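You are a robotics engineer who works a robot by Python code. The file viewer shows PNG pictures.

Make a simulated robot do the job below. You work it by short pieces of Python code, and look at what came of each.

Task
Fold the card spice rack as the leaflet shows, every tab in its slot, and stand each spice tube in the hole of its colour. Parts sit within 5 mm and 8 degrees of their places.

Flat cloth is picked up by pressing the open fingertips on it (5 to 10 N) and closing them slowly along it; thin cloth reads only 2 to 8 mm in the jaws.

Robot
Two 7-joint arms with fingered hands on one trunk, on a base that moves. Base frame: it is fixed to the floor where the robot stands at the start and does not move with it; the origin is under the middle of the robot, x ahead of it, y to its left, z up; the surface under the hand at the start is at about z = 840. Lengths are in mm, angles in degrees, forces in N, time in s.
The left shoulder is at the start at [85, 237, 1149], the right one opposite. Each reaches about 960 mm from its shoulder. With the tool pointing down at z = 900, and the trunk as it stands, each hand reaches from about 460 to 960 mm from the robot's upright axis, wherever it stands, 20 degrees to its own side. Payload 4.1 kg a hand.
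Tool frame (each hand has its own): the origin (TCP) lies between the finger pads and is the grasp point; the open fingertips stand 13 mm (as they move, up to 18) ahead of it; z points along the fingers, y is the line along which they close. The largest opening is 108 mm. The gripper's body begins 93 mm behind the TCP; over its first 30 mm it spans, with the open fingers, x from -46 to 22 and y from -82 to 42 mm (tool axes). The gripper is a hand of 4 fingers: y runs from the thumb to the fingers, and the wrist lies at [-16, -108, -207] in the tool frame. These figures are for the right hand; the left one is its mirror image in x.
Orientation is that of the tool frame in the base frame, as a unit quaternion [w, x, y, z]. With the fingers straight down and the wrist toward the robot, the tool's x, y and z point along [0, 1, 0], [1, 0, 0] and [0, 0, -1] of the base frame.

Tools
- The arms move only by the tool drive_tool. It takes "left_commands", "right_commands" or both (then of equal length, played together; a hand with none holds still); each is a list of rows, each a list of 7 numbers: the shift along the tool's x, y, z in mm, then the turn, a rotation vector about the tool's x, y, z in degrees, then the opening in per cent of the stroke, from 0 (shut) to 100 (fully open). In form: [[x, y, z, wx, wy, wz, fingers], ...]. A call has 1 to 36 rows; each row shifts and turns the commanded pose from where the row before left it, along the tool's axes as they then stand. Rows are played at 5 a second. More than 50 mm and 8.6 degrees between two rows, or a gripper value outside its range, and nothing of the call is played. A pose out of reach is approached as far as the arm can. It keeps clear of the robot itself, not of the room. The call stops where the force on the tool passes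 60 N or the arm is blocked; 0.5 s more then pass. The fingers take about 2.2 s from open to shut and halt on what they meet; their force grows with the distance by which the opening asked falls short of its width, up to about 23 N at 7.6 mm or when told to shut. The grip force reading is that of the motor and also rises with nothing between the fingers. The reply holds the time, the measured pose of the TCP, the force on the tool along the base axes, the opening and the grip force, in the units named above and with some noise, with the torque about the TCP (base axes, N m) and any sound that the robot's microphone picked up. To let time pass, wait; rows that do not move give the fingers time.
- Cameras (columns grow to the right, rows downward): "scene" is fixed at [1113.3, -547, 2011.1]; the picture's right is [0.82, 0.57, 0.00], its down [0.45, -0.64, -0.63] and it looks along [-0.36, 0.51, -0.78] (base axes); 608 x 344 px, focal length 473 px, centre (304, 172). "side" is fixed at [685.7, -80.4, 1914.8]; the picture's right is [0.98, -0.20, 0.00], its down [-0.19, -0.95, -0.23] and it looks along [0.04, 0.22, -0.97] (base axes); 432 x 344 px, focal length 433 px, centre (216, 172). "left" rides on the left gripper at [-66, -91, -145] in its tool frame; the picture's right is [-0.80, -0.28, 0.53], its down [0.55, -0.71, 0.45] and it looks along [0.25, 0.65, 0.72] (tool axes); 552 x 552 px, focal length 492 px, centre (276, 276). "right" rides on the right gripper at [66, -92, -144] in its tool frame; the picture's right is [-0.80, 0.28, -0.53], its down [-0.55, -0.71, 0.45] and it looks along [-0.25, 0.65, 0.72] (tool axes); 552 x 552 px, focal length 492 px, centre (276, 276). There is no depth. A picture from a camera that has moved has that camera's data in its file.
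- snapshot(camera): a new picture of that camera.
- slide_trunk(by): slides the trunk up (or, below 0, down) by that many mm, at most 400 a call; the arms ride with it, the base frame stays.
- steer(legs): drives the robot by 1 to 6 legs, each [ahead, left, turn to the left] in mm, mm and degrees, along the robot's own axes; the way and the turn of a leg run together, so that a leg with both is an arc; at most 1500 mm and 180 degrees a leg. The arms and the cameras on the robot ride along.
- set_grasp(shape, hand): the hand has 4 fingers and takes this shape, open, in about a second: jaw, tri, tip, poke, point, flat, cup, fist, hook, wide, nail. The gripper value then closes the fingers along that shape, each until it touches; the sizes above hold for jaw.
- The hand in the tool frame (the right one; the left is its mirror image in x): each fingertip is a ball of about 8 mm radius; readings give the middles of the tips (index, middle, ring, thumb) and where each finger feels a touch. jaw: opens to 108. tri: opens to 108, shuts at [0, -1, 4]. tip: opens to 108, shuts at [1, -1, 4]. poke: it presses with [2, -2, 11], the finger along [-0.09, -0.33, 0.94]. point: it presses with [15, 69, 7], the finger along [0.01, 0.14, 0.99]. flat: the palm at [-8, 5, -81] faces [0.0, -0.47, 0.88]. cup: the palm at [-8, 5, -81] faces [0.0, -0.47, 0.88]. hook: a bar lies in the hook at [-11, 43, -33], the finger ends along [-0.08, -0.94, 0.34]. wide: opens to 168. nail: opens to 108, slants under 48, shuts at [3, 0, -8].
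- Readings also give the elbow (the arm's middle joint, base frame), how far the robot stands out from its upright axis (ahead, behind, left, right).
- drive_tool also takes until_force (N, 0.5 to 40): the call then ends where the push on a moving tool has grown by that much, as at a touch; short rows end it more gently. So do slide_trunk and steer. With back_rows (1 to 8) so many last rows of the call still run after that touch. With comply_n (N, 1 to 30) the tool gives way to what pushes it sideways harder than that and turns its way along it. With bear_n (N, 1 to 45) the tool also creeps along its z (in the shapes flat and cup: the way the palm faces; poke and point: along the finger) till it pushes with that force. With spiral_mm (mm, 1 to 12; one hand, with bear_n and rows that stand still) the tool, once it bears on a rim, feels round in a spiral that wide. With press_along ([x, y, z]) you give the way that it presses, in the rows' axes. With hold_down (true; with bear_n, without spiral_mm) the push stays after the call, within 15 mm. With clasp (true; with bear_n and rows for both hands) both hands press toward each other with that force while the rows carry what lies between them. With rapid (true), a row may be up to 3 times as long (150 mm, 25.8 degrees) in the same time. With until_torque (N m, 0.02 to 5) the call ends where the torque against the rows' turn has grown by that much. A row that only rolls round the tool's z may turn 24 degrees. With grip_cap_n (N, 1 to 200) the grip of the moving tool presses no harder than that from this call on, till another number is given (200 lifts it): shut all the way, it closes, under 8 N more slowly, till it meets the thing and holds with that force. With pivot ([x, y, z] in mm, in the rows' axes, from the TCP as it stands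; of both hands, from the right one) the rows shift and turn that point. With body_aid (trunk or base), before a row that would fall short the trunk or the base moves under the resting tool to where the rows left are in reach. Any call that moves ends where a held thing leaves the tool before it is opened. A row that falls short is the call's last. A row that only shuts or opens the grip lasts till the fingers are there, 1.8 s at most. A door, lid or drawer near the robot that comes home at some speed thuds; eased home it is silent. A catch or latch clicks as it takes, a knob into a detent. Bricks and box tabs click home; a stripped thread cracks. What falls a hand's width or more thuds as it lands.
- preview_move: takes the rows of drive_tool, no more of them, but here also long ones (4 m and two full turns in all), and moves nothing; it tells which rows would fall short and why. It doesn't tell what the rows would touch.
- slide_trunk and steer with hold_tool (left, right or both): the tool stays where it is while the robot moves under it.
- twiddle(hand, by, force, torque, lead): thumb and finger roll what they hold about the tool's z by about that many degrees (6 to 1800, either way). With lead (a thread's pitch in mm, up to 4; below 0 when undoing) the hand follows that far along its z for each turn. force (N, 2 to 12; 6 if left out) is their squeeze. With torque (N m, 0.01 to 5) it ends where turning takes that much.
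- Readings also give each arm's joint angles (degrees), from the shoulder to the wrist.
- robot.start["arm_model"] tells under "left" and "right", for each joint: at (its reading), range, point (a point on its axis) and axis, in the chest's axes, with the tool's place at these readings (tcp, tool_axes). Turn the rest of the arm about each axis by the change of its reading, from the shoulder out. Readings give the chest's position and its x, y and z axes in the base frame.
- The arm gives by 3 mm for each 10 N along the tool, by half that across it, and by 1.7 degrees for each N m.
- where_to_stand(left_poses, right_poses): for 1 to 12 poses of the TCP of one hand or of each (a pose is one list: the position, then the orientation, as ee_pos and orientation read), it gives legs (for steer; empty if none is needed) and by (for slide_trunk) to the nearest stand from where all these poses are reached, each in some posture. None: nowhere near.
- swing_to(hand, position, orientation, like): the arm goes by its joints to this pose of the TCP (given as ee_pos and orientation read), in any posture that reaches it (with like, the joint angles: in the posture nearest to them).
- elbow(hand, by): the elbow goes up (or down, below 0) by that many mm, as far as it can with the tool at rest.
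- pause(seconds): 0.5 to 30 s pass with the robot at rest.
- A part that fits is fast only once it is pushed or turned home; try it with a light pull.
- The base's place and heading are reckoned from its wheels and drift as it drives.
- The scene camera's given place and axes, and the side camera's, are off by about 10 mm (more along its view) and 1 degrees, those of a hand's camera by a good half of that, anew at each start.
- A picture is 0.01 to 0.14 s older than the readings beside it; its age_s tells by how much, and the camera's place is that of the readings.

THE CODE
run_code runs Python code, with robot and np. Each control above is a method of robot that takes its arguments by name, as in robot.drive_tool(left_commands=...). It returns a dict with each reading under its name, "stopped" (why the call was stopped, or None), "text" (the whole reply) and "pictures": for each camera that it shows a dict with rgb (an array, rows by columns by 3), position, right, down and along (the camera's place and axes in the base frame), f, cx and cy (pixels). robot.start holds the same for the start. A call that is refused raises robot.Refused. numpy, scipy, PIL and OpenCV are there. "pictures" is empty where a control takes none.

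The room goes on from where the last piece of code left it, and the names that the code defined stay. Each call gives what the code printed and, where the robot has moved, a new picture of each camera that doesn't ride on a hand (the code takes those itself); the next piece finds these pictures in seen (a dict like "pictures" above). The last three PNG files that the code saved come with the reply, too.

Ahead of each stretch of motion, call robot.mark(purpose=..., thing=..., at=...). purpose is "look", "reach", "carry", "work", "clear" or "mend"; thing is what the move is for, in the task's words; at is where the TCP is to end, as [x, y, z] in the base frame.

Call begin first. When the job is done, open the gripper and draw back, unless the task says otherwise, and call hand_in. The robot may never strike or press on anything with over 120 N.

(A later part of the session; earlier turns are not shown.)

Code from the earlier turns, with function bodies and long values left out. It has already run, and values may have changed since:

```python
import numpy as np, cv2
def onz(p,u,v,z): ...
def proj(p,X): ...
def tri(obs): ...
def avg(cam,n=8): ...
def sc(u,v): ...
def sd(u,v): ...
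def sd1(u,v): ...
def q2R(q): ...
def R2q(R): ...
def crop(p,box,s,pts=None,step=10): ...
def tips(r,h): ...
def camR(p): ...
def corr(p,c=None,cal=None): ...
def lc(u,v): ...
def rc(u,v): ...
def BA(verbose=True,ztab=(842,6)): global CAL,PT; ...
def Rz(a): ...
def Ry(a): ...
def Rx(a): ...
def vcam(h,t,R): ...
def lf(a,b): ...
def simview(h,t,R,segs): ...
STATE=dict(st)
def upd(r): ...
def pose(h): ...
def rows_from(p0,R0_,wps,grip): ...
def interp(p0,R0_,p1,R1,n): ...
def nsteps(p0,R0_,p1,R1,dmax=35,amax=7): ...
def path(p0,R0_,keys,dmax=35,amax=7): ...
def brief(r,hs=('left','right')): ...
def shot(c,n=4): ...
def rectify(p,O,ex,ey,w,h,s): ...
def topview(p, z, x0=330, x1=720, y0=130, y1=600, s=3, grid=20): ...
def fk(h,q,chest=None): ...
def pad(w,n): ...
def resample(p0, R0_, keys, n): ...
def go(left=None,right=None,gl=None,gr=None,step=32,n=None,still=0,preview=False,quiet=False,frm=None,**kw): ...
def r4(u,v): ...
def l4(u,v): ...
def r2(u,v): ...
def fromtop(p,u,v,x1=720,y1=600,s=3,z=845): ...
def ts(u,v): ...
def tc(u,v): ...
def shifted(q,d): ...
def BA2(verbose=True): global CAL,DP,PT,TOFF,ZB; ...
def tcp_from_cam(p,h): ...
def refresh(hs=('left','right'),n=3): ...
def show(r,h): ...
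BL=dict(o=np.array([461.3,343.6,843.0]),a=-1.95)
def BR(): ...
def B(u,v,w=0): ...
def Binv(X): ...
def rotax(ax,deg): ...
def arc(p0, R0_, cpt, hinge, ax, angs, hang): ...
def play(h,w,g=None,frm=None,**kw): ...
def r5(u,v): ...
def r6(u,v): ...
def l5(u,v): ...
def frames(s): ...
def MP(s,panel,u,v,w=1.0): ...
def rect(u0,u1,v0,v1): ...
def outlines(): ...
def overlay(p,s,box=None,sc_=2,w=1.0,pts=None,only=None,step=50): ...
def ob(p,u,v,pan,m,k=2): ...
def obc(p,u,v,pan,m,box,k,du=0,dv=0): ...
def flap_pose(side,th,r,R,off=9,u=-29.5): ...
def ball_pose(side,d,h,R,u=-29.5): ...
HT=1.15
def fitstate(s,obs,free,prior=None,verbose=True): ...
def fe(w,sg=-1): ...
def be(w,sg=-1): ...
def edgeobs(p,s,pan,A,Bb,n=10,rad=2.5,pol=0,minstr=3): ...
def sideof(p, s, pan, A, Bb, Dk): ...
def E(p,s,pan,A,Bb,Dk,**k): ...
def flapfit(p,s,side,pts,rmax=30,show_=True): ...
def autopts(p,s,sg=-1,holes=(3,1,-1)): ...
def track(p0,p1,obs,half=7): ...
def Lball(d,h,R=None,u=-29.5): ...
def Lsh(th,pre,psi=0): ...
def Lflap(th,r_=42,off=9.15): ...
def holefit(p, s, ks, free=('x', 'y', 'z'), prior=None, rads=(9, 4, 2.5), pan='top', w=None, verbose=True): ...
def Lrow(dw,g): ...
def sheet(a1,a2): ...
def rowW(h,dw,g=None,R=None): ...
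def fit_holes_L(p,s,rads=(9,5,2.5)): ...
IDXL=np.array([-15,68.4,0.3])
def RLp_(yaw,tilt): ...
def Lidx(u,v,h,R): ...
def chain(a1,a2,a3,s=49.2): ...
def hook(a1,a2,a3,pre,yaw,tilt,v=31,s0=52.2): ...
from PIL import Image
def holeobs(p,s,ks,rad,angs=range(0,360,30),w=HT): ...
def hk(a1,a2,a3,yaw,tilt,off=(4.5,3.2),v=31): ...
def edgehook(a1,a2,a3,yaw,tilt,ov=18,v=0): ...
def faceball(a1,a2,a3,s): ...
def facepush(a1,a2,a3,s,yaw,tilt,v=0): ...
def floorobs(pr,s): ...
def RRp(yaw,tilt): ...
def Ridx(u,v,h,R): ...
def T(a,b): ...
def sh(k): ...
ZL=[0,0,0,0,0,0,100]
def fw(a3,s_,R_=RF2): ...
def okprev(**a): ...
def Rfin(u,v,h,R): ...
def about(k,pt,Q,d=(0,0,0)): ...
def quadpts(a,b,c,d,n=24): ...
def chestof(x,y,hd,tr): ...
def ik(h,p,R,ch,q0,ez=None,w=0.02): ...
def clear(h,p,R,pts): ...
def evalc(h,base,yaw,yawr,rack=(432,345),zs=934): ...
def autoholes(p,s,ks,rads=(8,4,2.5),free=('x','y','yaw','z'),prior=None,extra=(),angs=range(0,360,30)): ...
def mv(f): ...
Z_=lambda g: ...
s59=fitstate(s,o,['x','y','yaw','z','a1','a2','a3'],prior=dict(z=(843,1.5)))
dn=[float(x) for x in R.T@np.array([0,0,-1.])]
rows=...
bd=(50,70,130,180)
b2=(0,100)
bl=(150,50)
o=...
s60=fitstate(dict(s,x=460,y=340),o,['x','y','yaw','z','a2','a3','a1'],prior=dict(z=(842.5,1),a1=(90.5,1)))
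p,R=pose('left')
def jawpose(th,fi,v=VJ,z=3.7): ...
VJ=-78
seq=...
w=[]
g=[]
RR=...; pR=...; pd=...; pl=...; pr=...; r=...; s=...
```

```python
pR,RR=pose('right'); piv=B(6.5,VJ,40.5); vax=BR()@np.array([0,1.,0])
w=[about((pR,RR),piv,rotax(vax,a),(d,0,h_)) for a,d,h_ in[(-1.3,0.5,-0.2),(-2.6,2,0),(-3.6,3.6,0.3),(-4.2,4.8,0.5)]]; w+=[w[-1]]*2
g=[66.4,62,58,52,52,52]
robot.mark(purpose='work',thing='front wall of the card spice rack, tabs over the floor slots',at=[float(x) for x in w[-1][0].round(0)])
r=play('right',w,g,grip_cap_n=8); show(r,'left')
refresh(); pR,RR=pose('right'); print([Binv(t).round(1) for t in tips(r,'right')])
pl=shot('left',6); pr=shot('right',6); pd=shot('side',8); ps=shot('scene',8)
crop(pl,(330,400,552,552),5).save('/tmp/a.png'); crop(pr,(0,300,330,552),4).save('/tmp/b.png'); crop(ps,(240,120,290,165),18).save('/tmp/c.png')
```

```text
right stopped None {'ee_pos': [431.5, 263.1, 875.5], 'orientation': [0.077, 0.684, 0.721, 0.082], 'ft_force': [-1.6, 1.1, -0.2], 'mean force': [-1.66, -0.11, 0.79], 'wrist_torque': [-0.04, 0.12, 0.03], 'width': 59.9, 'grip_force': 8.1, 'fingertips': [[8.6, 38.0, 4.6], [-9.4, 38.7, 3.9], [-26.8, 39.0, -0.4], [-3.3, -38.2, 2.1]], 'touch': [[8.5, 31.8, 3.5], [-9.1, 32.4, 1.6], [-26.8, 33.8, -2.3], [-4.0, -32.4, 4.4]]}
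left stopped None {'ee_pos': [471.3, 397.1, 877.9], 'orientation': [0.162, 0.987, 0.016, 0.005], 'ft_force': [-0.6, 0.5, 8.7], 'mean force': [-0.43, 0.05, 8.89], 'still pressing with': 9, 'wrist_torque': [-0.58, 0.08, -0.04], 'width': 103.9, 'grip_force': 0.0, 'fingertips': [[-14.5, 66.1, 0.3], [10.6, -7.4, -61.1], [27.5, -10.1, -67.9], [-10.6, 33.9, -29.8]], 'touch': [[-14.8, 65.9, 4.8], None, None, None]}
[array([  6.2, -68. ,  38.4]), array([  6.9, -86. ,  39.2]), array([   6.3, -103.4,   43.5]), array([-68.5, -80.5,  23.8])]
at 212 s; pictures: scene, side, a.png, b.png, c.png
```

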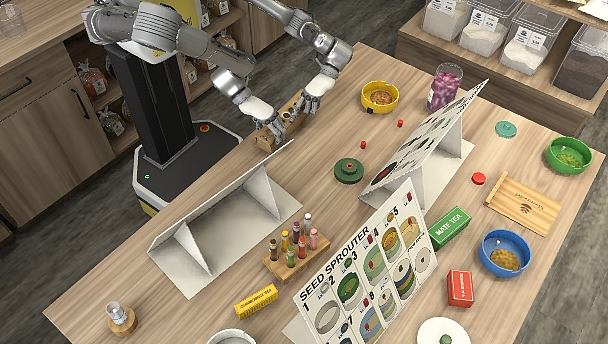

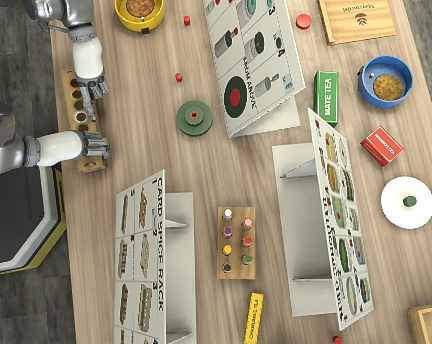

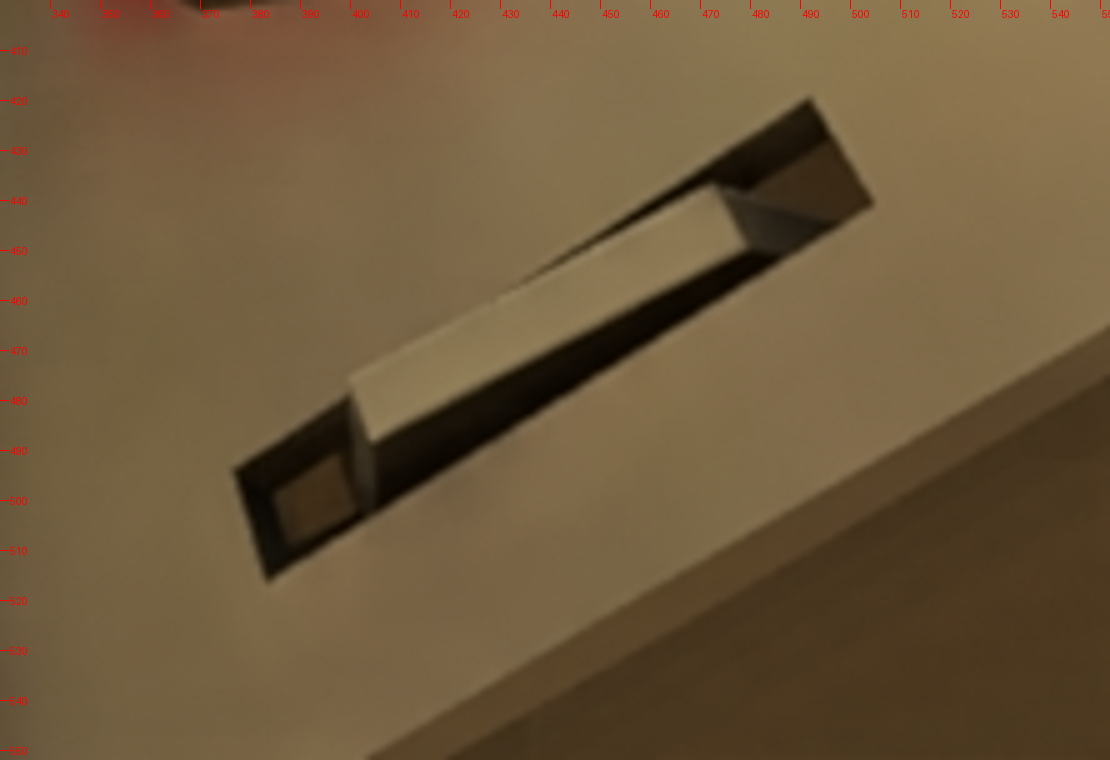

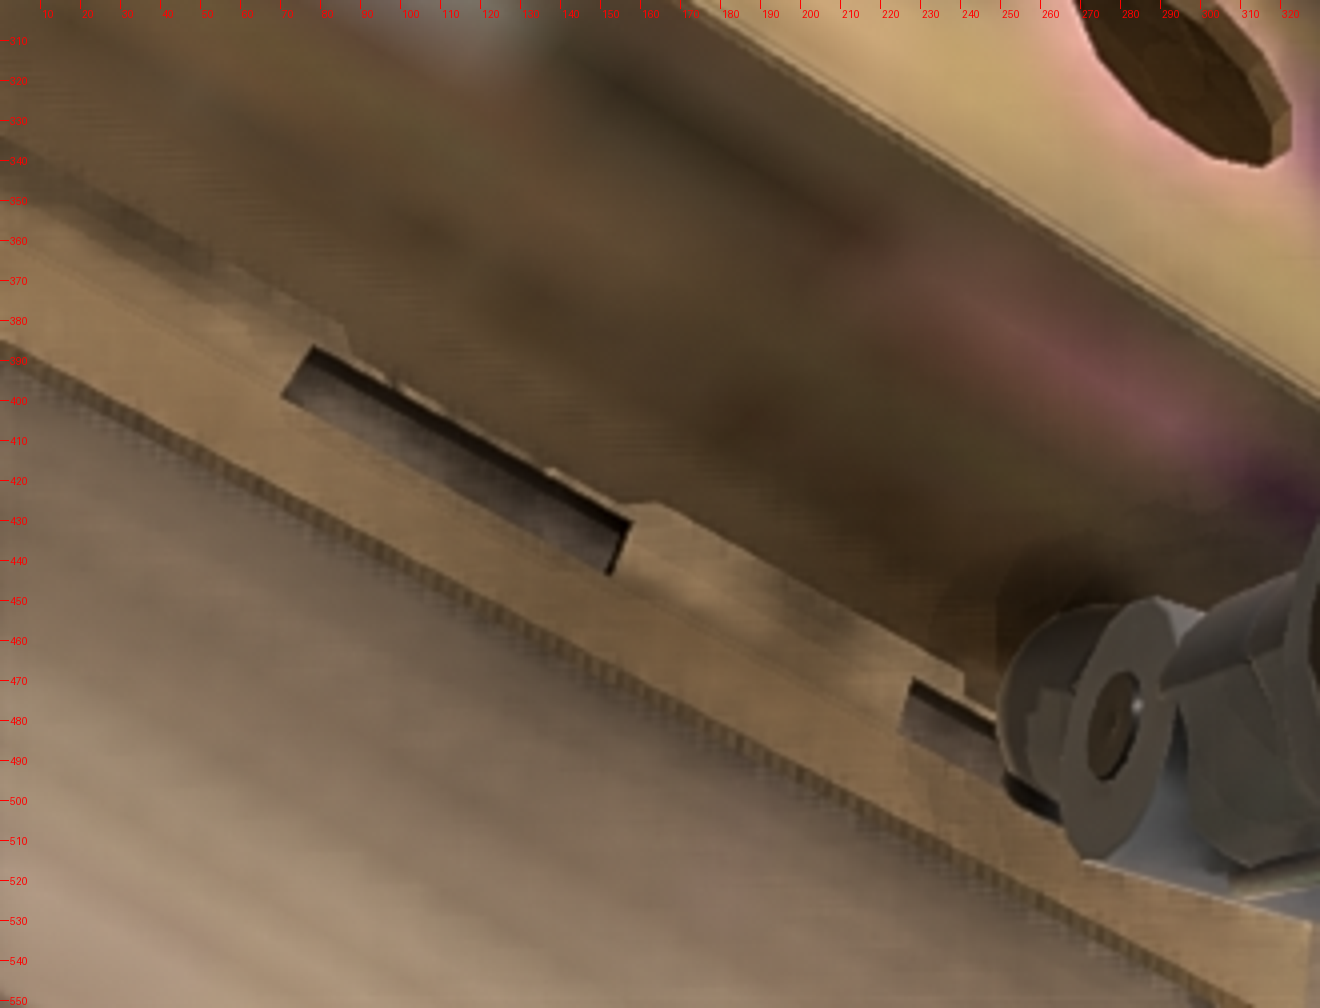

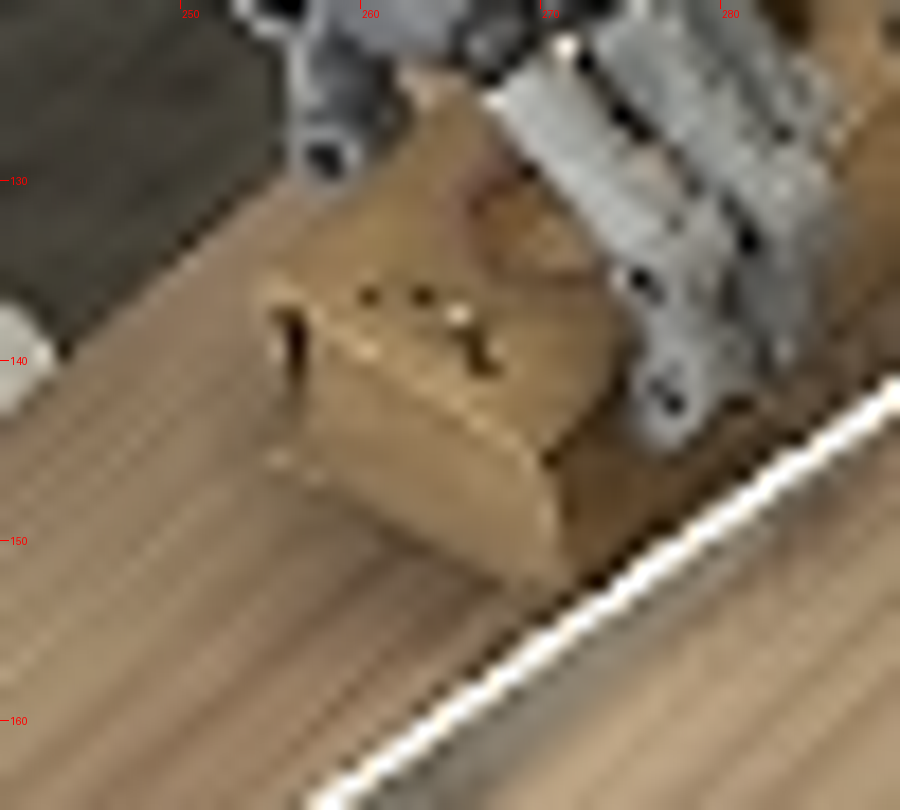

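```python
import inspect
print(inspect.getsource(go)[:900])
for k,v in STATE.items():
    if k not in('text',): print(k,v)
pl=shot('left'); pr=shot('right'); ps=shot('side'); pc=shot('scene')
Image.fromarray(pl['rgb']).resize((1104,1104),Image.BICUBIC).save('l.png')
Image.fromarray(pr['rgb']).resize((1104,1104),Image.BICUBIC).save('r.png')
crop(pc,(150,40,400,220),4).save('s.png')
```

```text
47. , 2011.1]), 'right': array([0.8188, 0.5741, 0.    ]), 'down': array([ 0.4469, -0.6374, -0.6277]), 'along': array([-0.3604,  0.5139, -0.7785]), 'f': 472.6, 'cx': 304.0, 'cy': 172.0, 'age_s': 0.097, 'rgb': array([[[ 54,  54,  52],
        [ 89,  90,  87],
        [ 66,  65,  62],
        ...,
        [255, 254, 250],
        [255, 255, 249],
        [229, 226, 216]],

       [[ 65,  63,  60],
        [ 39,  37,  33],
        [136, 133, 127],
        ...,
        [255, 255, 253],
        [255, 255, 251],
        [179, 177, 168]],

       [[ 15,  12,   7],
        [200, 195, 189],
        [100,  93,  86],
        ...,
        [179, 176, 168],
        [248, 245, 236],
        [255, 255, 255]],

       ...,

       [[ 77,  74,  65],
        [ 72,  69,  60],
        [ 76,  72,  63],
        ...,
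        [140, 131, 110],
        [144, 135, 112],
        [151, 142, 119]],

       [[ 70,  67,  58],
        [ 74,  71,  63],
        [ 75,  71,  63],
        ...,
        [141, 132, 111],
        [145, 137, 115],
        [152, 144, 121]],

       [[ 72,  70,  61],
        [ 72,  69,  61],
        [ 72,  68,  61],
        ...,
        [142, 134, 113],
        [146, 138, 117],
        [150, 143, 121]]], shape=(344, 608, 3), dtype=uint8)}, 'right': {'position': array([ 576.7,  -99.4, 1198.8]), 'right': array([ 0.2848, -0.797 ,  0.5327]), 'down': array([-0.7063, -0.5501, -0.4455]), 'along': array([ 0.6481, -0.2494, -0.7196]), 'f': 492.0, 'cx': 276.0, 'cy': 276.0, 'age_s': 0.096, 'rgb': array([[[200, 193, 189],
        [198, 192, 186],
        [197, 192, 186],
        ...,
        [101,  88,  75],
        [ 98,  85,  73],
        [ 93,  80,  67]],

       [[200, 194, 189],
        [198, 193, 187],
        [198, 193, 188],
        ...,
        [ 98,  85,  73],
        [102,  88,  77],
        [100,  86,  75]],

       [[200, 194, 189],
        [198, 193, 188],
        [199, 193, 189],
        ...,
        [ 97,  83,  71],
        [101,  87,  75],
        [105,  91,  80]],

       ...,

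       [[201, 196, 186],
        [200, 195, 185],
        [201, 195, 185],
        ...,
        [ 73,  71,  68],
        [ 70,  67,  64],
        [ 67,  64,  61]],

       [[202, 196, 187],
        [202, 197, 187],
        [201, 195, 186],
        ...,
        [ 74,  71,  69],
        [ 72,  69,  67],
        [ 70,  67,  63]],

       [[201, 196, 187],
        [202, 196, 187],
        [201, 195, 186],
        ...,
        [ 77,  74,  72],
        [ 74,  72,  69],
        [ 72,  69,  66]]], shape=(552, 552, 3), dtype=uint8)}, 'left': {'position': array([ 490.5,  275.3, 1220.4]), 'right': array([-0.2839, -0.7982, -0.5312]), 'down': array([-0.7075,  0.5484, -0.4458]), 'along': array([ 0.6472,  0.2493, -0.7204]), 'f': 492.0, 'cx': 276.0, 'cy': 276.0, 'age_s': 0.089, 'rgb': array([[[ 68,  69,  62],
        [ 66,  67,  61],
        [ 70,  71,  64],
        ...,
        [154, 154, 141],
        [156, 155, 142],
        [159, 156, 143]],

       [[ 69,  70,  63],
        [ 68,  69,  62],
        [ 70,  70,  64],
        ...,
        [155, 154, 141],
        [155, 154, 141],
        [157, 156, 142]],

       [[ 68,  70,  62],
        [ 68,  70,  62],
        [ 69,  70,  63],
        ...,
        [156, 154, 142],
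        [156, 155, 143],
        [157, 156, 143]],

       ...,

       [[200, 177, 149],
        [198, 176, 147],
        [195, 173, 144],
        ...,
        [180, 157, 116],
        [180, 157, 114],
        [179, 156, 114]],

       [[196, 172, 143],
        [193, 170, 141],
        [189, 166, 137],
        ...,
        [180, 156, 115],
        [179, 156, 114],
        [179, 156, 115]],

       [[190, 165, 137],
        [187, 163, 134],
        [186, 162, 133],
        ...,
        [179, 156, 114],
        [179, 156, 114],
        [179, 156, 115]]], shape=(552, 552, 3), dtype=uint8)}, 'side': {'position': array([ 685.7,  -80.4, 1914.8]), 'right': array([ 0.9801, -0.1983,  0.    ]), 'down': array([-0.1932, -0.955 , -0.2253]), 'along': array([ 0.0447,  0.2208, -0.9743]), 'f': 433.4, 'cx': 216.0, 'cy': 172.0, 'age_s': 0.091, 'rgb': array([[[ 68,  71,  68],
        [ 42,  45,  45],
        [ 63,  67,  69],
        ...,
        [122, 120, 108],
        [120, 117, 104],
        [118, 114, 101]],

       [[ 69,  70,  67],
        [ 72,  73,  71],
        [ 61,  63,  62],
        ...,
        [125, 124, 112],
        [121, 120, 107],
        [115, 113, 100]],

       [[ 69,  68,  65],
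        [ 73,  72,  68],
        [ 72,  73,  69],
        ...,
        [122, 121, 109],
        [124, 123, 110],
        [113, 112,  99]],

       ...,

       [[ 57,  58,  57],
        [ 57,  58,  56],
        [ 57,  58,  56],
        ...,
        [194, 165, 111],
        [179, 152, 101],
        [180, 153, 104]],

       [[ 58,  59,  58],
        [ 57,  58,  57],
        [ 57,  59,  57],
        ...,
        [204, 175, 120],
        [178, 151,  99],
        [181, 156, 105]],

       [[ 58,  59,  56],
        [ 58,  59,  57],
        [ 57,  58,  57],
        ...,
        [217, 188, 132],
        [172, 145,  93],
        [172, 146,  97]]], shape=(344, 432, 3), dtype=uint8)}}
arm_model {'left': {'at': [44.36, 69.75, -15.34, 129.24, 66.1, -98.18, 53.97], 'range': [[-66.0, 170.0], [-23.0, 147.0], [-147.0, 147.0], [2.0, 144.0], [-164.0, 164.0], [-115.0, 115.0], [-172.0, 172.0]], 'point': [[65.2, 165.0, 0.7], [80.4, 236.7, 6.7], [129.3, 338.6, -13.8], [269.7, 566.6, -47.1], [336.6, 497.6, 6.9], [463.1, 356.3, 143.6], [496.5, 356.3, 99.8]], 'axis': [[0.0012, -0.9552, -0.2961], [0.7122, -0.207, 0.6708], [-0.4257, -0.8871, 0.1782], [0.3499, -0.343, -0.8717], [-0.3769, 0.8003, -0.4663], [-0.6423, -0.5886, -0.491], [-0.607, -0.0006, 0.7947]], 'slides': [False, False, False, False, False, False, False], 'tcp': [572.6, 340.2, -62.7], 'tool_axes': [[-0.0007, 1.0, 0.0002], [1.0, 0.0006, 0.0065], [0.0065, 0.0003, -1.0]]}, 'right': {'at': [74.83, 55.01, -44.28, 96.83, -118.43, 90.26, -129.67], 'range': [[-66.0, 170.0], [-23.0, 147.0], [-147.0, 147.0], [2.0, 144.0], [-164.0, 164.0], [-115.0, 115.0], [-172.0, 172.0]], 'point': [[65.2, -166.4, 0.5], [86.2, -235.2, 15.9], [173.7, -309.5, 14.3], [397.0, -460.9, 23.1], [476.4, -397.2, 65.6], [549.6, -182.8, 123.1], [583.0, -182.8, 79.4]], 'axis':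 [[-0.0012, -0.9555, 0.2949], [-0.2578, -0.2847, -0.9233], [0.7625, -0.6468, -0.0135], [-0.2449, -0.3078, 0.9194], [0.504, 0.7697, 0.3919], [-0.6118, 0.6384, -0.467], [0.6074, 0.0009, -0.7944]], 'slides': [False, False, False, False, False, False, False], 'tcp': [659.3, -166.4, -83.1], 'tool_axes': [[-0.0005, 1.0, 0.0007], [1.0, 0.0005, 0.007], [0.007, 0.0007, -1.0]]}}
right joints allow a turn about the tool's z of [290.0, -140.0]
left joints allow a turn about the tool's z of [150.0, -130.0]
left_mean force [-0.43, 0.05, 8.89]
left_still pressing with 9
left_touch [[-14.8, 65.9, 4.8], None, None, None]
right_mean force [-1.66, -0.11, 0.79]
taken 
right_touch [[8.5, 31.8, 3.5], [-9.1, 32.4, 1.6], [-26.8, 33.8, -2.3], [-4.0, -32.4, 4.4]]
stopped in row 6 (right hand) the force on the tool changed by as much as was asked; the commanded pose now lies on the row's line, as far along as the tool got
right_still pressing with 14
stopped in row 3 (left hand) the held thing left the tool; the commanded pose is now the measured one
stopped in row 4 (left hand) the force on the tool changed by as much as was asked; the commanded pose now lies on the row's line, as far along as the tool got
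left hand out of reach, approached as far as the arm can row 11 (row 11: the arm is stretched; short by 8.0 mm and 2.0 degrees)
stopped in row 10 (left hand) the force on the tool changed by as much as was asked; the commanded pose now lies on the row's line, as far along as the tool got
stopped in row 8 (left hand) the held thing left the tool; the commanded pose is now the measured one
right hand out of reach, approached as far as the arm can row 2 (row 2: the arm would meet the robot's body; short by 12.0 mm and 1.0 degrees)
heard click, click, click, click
at 212 s; pictures: l.png, r.png, s.png
```

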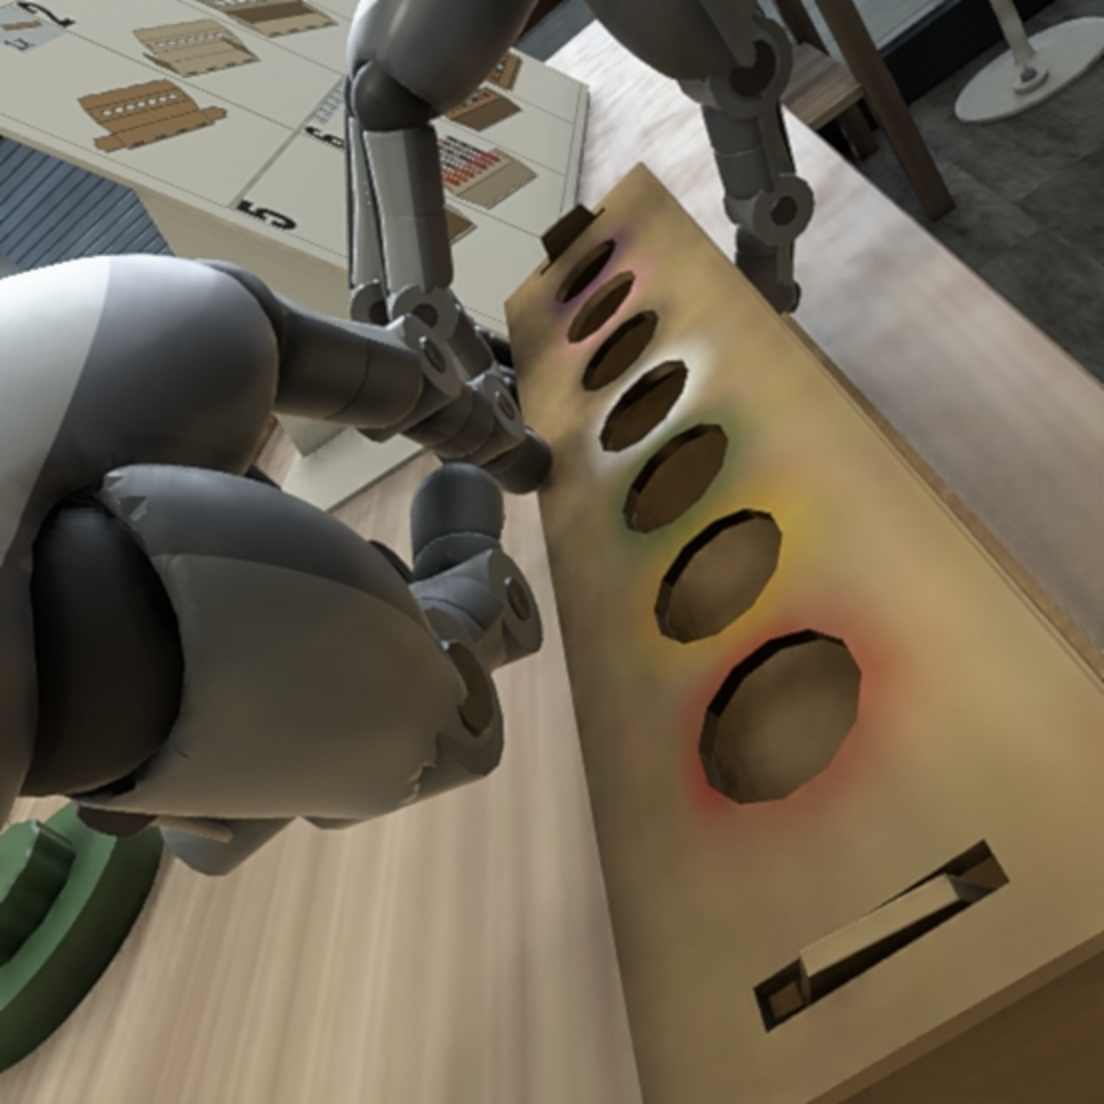

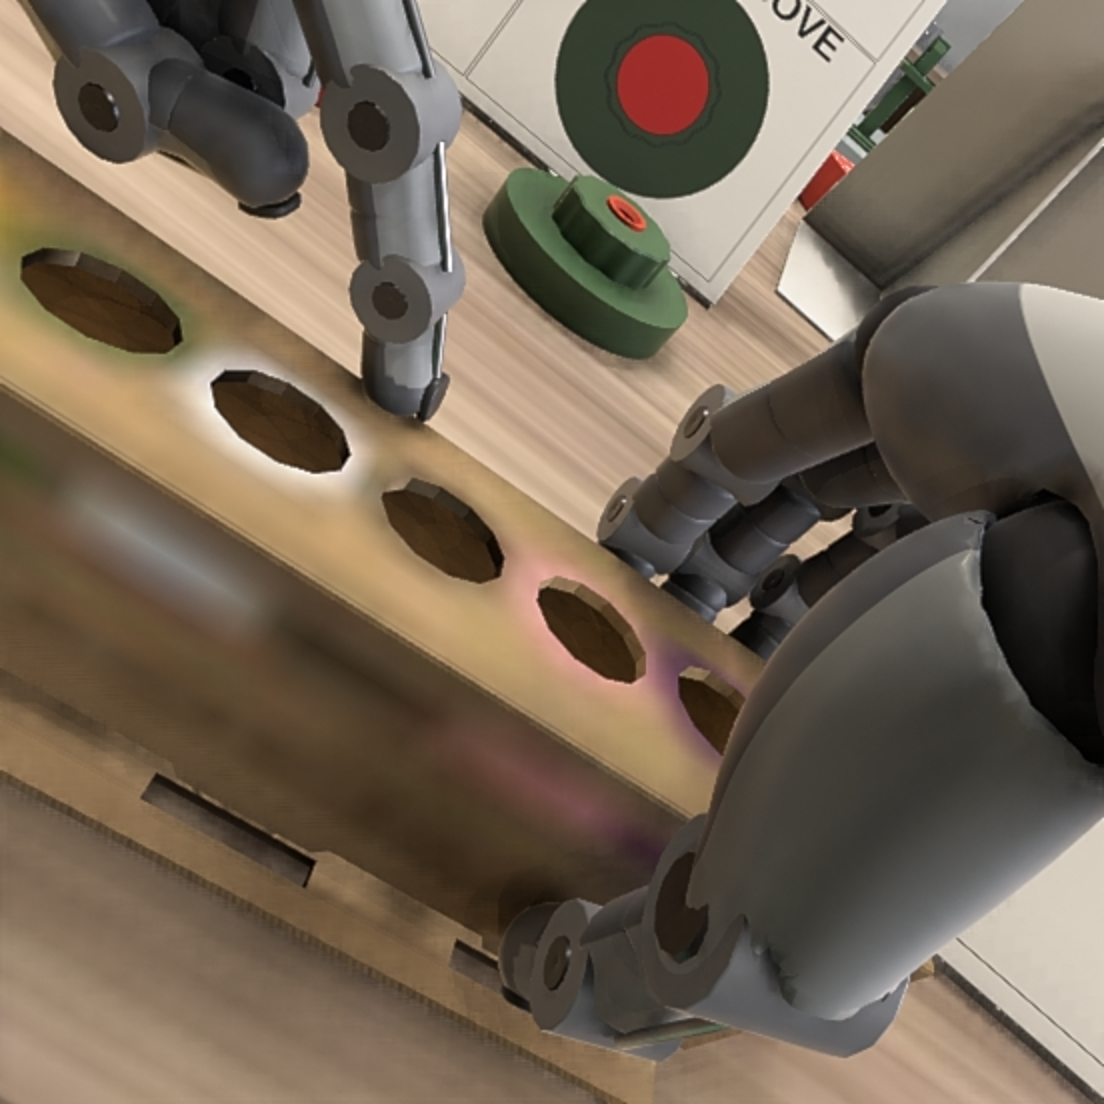

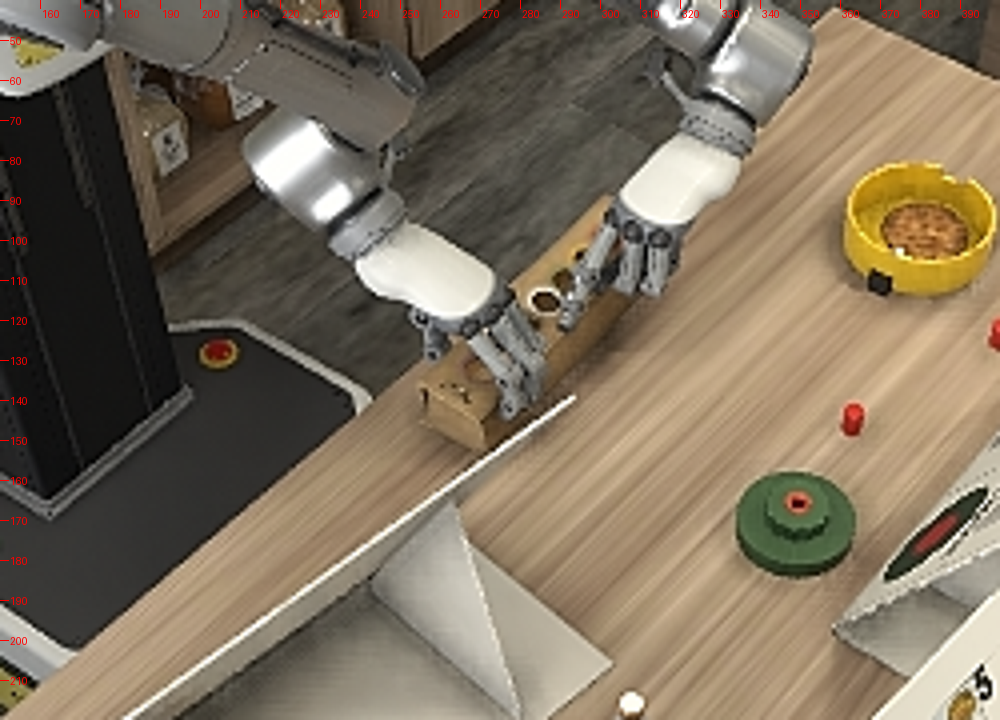

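```python
import linecache
fn=go.__code__.co_filename
ks=[k for k in linecache.cache if k.startswith(fn[:5])]
src={k:''.join(linecache.cache[k][2]) for k in ks}
refresh(); p,R=pose('left'); b0=Binv(p+R@IDXL); print('L',b0.round(1))
du=-46-b0[0]; dv=-15.5-b0[1]
ds=[(-2,0,11),(0.40*(du+2),0.4*dv,7.5),(0.42*(du+2),0.4*dv,0),(0.18*(du+2),0.2*dv,-2.5)]
rows=[rowW('left',d) for d in ds]
tgt=p+BR()@np.sum(ds,0)-[0,0,4.5]
robot.mark(purpose='reach',thing='top of the card spice rack',at=[float(x) for x in tgt.round(0)])
r=upd(robot.drive_tool(left_commands=rows)); show(r,'left'); show(r,'right')
refresh(); p,R=pose('left'); pR,RR=pose('right'); print('L',Binv(p+R@IDXL).round(1),[Binv(t).round(1) for t in tips(r,'right')])
pl=shot('left',6); pr=shot('right',6)
crop(pl,(150,50,552,552),2).save('/tmp/a.png'); crop(pr,(0,0,400,552),2).save('/tmp/b.png'); crop(pr,(0,330,330,552),4).save('/tmp/c.png')
```

```text
L [ -1.7 -10.2  57.4]
left stopped None {'ee_pos': [426.3, 389.3, 889.7], 'orientation': [0.154, 0.988, 0.016, 0.006], 'ft_force': [0.3, 0.4, -0.5], 'wrist_torque': [-0.02, -0.03, -0.04], 'width': 0.0, 'grip_force': 0.1, 'fingertips': [[-14.8, 67.2, 0.0], [10.6, -7.4, -61.1], [27.5, -10.1, -67.9], [-10.6, 33.9, -29.8]]}
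right stopped None {'ee_pos': [432.3, 263.4, 876.5], 'orientation': [0.077, 0.685, 0.72, 0.083], 'ft_force': [-0.8, -0.9, 1.3], 'wrist_torque': [-0.01, 0.04, 0.04], 'width': 59.3, 'grip_force': 7.6, 'fingertips': [[8.6, 38.0, 4.6], [-9.4, 38.7, 3.9], [-26.8, 39.0, -0.4], [-4.1, -37.1, 2.6]], 'touch': [[8.9, 32.4, 3.5], [-9.2, 31.8, 2.1], [-27.1, 33.1, -0.9], [-3.8, -30.8, 4.4]]}
L [-47.7 -17.1  68. ] [array([  7. , -67.8,  39.5]), array([  7.6, -85.8,  40.3]), array([   7.1, -103.2,   44.5]), array([-66.5, -80.9,  24.5])]
at 213 s; pictures: scene, side, a.png, b.png, c.png
```

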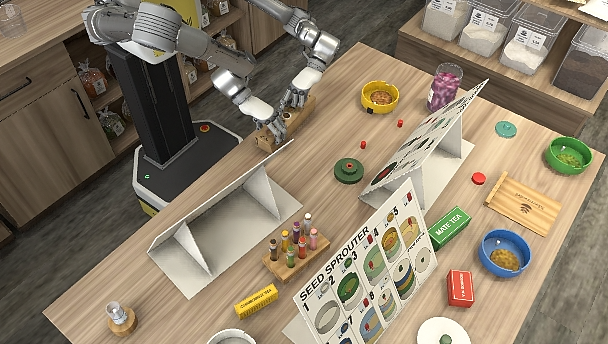

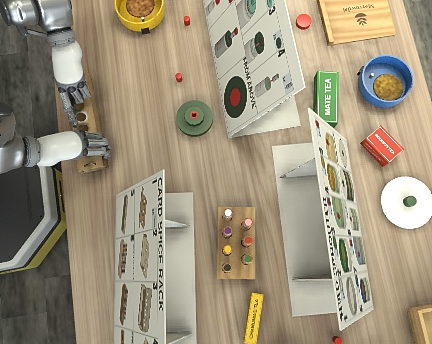

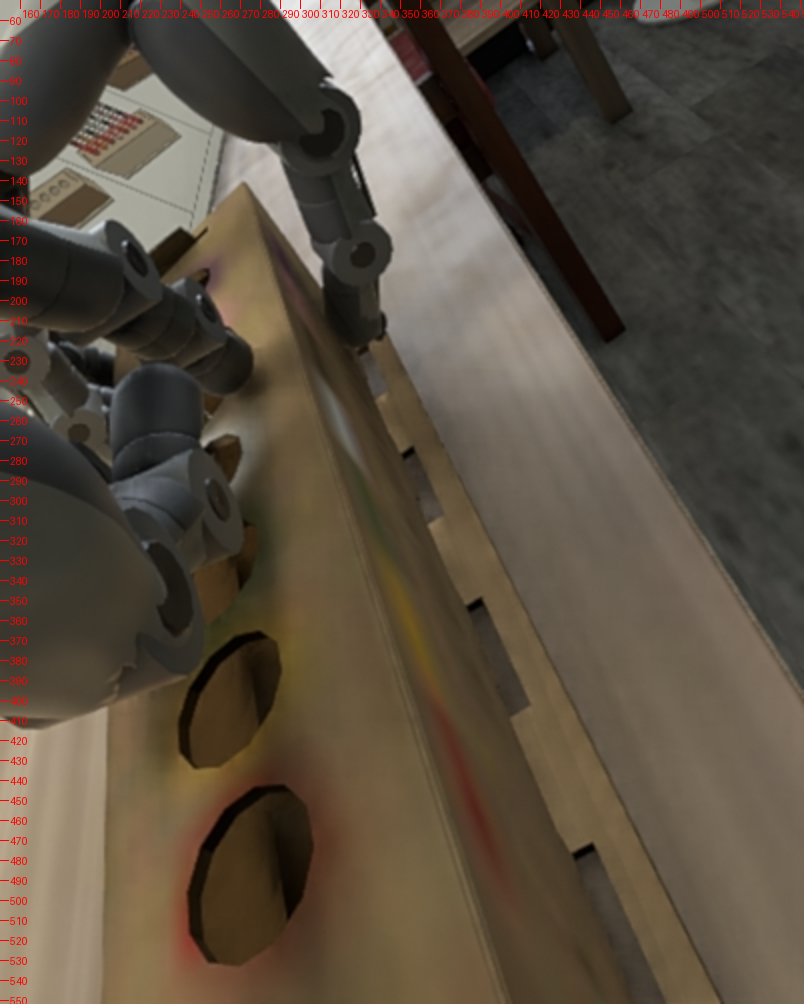

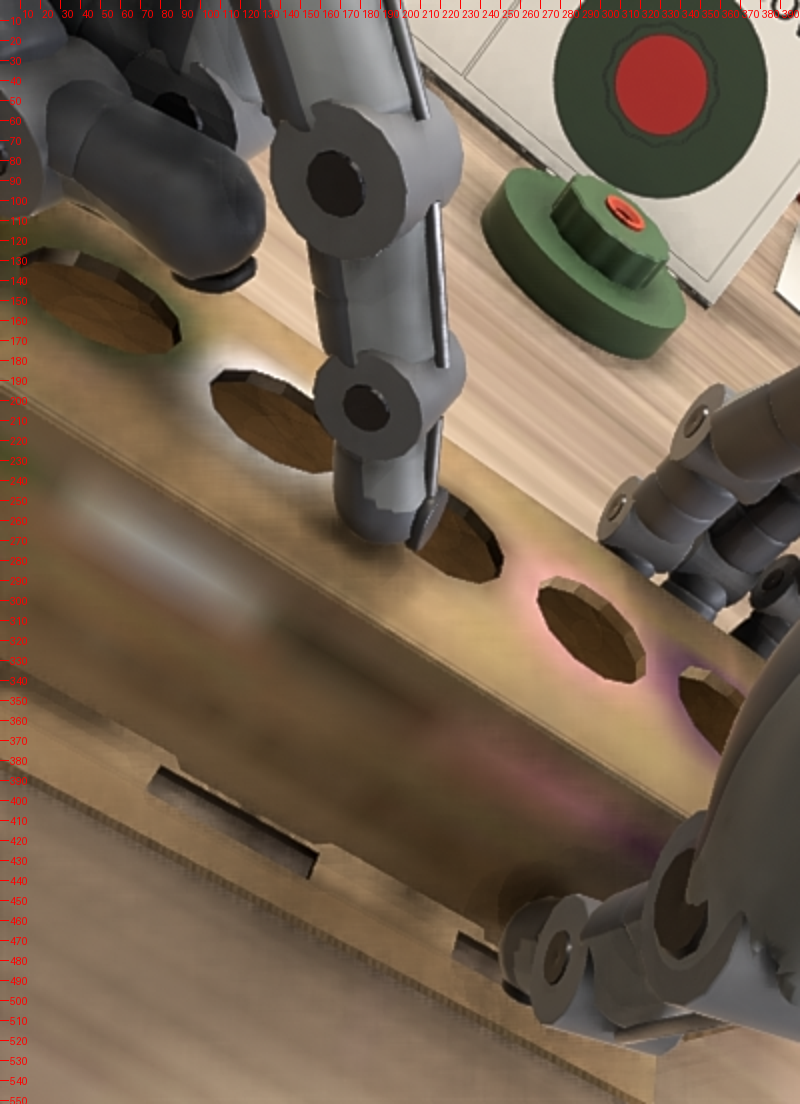

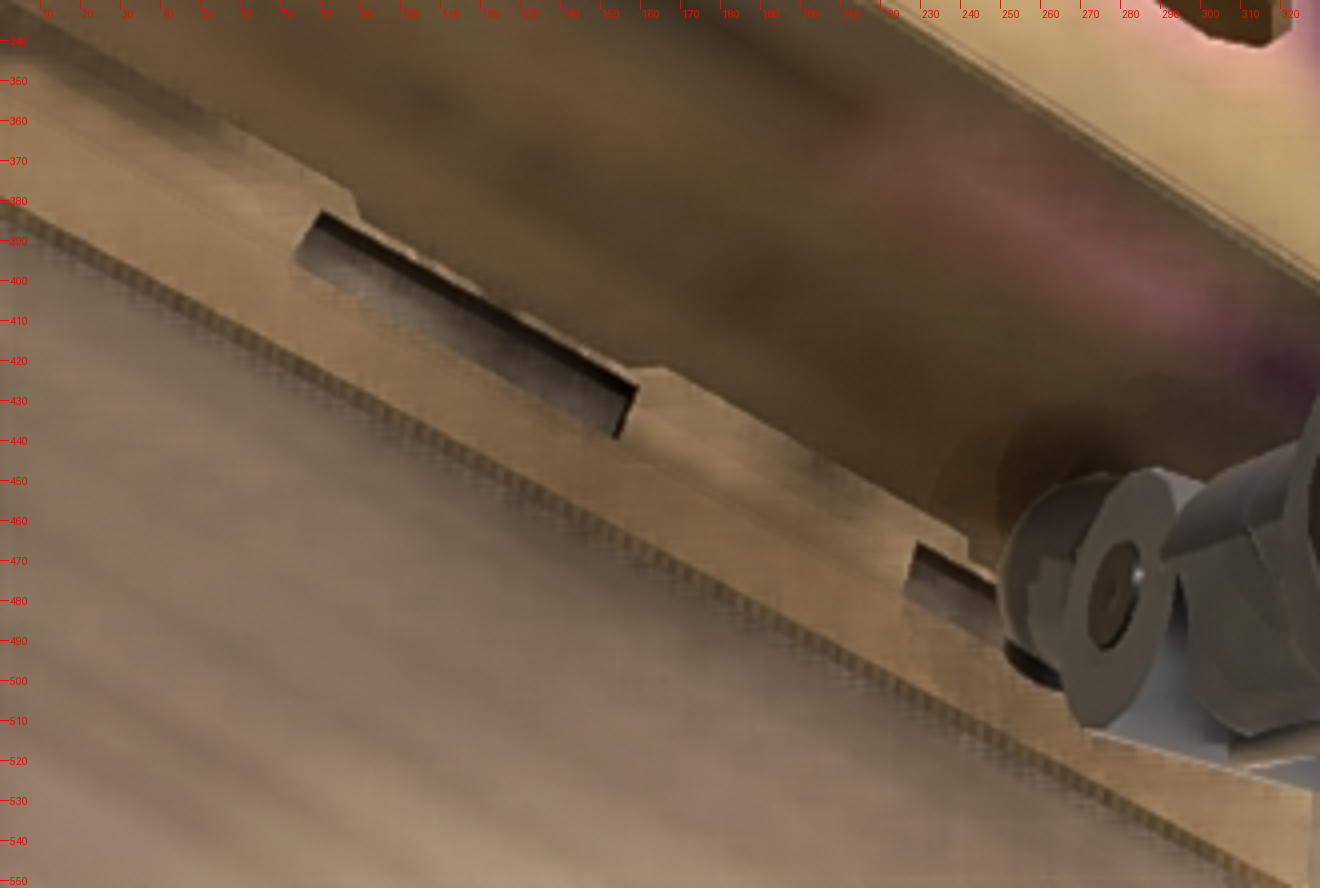

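```python
pR,RR=pose('right'); piv=B(7,VJ,40)
w=[about((pR,RR),piv,rotax(vax,a),(0,0,h_)) for a,h_ in[(-0.7,-0.1),(-1.9,-0.3),(-3.0,-0.5)]]; w+=[w[-1]]
ll=[rowW('left',(0.4,0.5,-4)),rowW('left',(0.3,0.4,-3)),rowW('left',(0,0.3,-3)),ZL]
robot.mark(purpose='work',thing='front wall of the card spice rack, tabs into the floor slots',at=[float(x) for x in (pose('left')[0]+BR()@np.array([0.7,1.2,-11.])).round(0)])
r=upd(robot.drive_tool(left_commands=ll,right_commands=rows_from(pR,RR,w,52))); show(r,'right'); show(r,'left')
p,R=pose('left'); dn=[float(x) for x in R.T@np.array([0,0,-1.])]
r=upd(robot.drive_tool(left_commands=[rowW('left',(0,0,-1.5)),ZL,ZL],bear_n=11,press_along=dn,hold_down=True)); show(r,'right'); show(r,'left')
refresh(); p,R=pose('left'); pR,RR=pose('right'); print('L',Binv(p+R@IDXL).round(1),[Binv(t).round(1) for t in tips(r,'right')])
pl=shot('left',8); pr=shot('right',8)
crop(pl,(280,150,480,552),3).save('/tmp/a.png'); crop(pr,(0,320,330,552),4).save('/tmp/b.png'); crop(pl,(205,120,305,220),7).save('/tmp/c.png')
```

```text
right stopped None {'ee_pos': [432.2, 263.2, 874.3], 'orientation': [0.097, 0.684, 0.716, 0.102], 'ft_force': [0.6, -0.5, 2.0], 'wrist_torque': [0.0, 0.01, 0.03], 'width': 60.2, 'grip_force': 8.6, 'fingertips': [[8.6, 38.0, 4.6], [-9.6, 39.2, 4.5], [-27.2, 40.0, 0.0], [-3.9, -37.5, 2.4]], 'touch': [[8.5, 33.0, 2.6], [-9.4, 32.5, 2.3], [-27.0, 33.9, -2.2], [-3.7, -31.9, 3.6]]}
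left stopped None {'ee_pos': [427.3, 390.1, 880.7], 'orientation': [0.161, 0.987, 0.014, 0.006], 'ft_force': [-1.1, 0.8, 4.3], 'wrist_torque': [-0.24, 0.05, -0.02], 'width': 0.0, 'grip_force': 0.0, 'fingertips': [[-15.2, 70.1, -1.2], [10.6, -7.4, -61.1], [27.5, -10.1, -67.9], [-10.6, 33.9, -29.8]], 'touch': [[-16.4, 67.7, 4.2], None, None, None]}
right stopped None {'ee_pos': [432.2, 263.3, 873.1], 'orientation': [0.099, 0.683, 0.716, 0.103], 'ft_force': [0.6, 0.6, -0.4], 'mean force': [0.14, -0.03, 0.56], 'wrist_torque': [0.03, -0.09, -0.03], 'width': 60.0, 'grip_force': 8.6, 'fingertips': [[8.6, 38.0, 4.6], [-9.6, 39.2, 4.5], [-27.2, 40.0, 0.0], [-3.9, -37.5, 2.4]], 'touch': [[9.0, 33.0, 2.7], [-9.0, 32.3, 2.3], [-27.2, 34.1, -2.6], [-4.4, -31.9, 3.5]]}
left stopped None {'ee_pos': [427.3, 391.4, 878.1], 'orientation': [0.164, 0.986, 0.014, 0.006], 'ft_force': [-1.0, 0.1, 7.1], 'mean force': [-0.92, 0.29, 7.26], 'still pressing with': 11, 'wrist_torque': [-0.54, 0.07, -0.05], 'width': 0.0, 'grip_force': 0.1, 'fingertips': [[-14.7, 68.9, -1.2], [10.6, -7.4, -61.1], [27.5, -10.1, -67.9], [-10.6, 33.9, -29.8]], 'touch': [[-14.7, 68.3, 4.1], None, None, None]}
L [-44.6 -14.3  57.6] [array([  6.6, -68. ,  38.3]), array([  7.8, -86.2,  38.8]), array([   7.3, -103.8,   43.3]), array([-66.4, -80.7,  19.1])]
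at 216 s; pictures: scene, side, a.png, b.png, c.png
```

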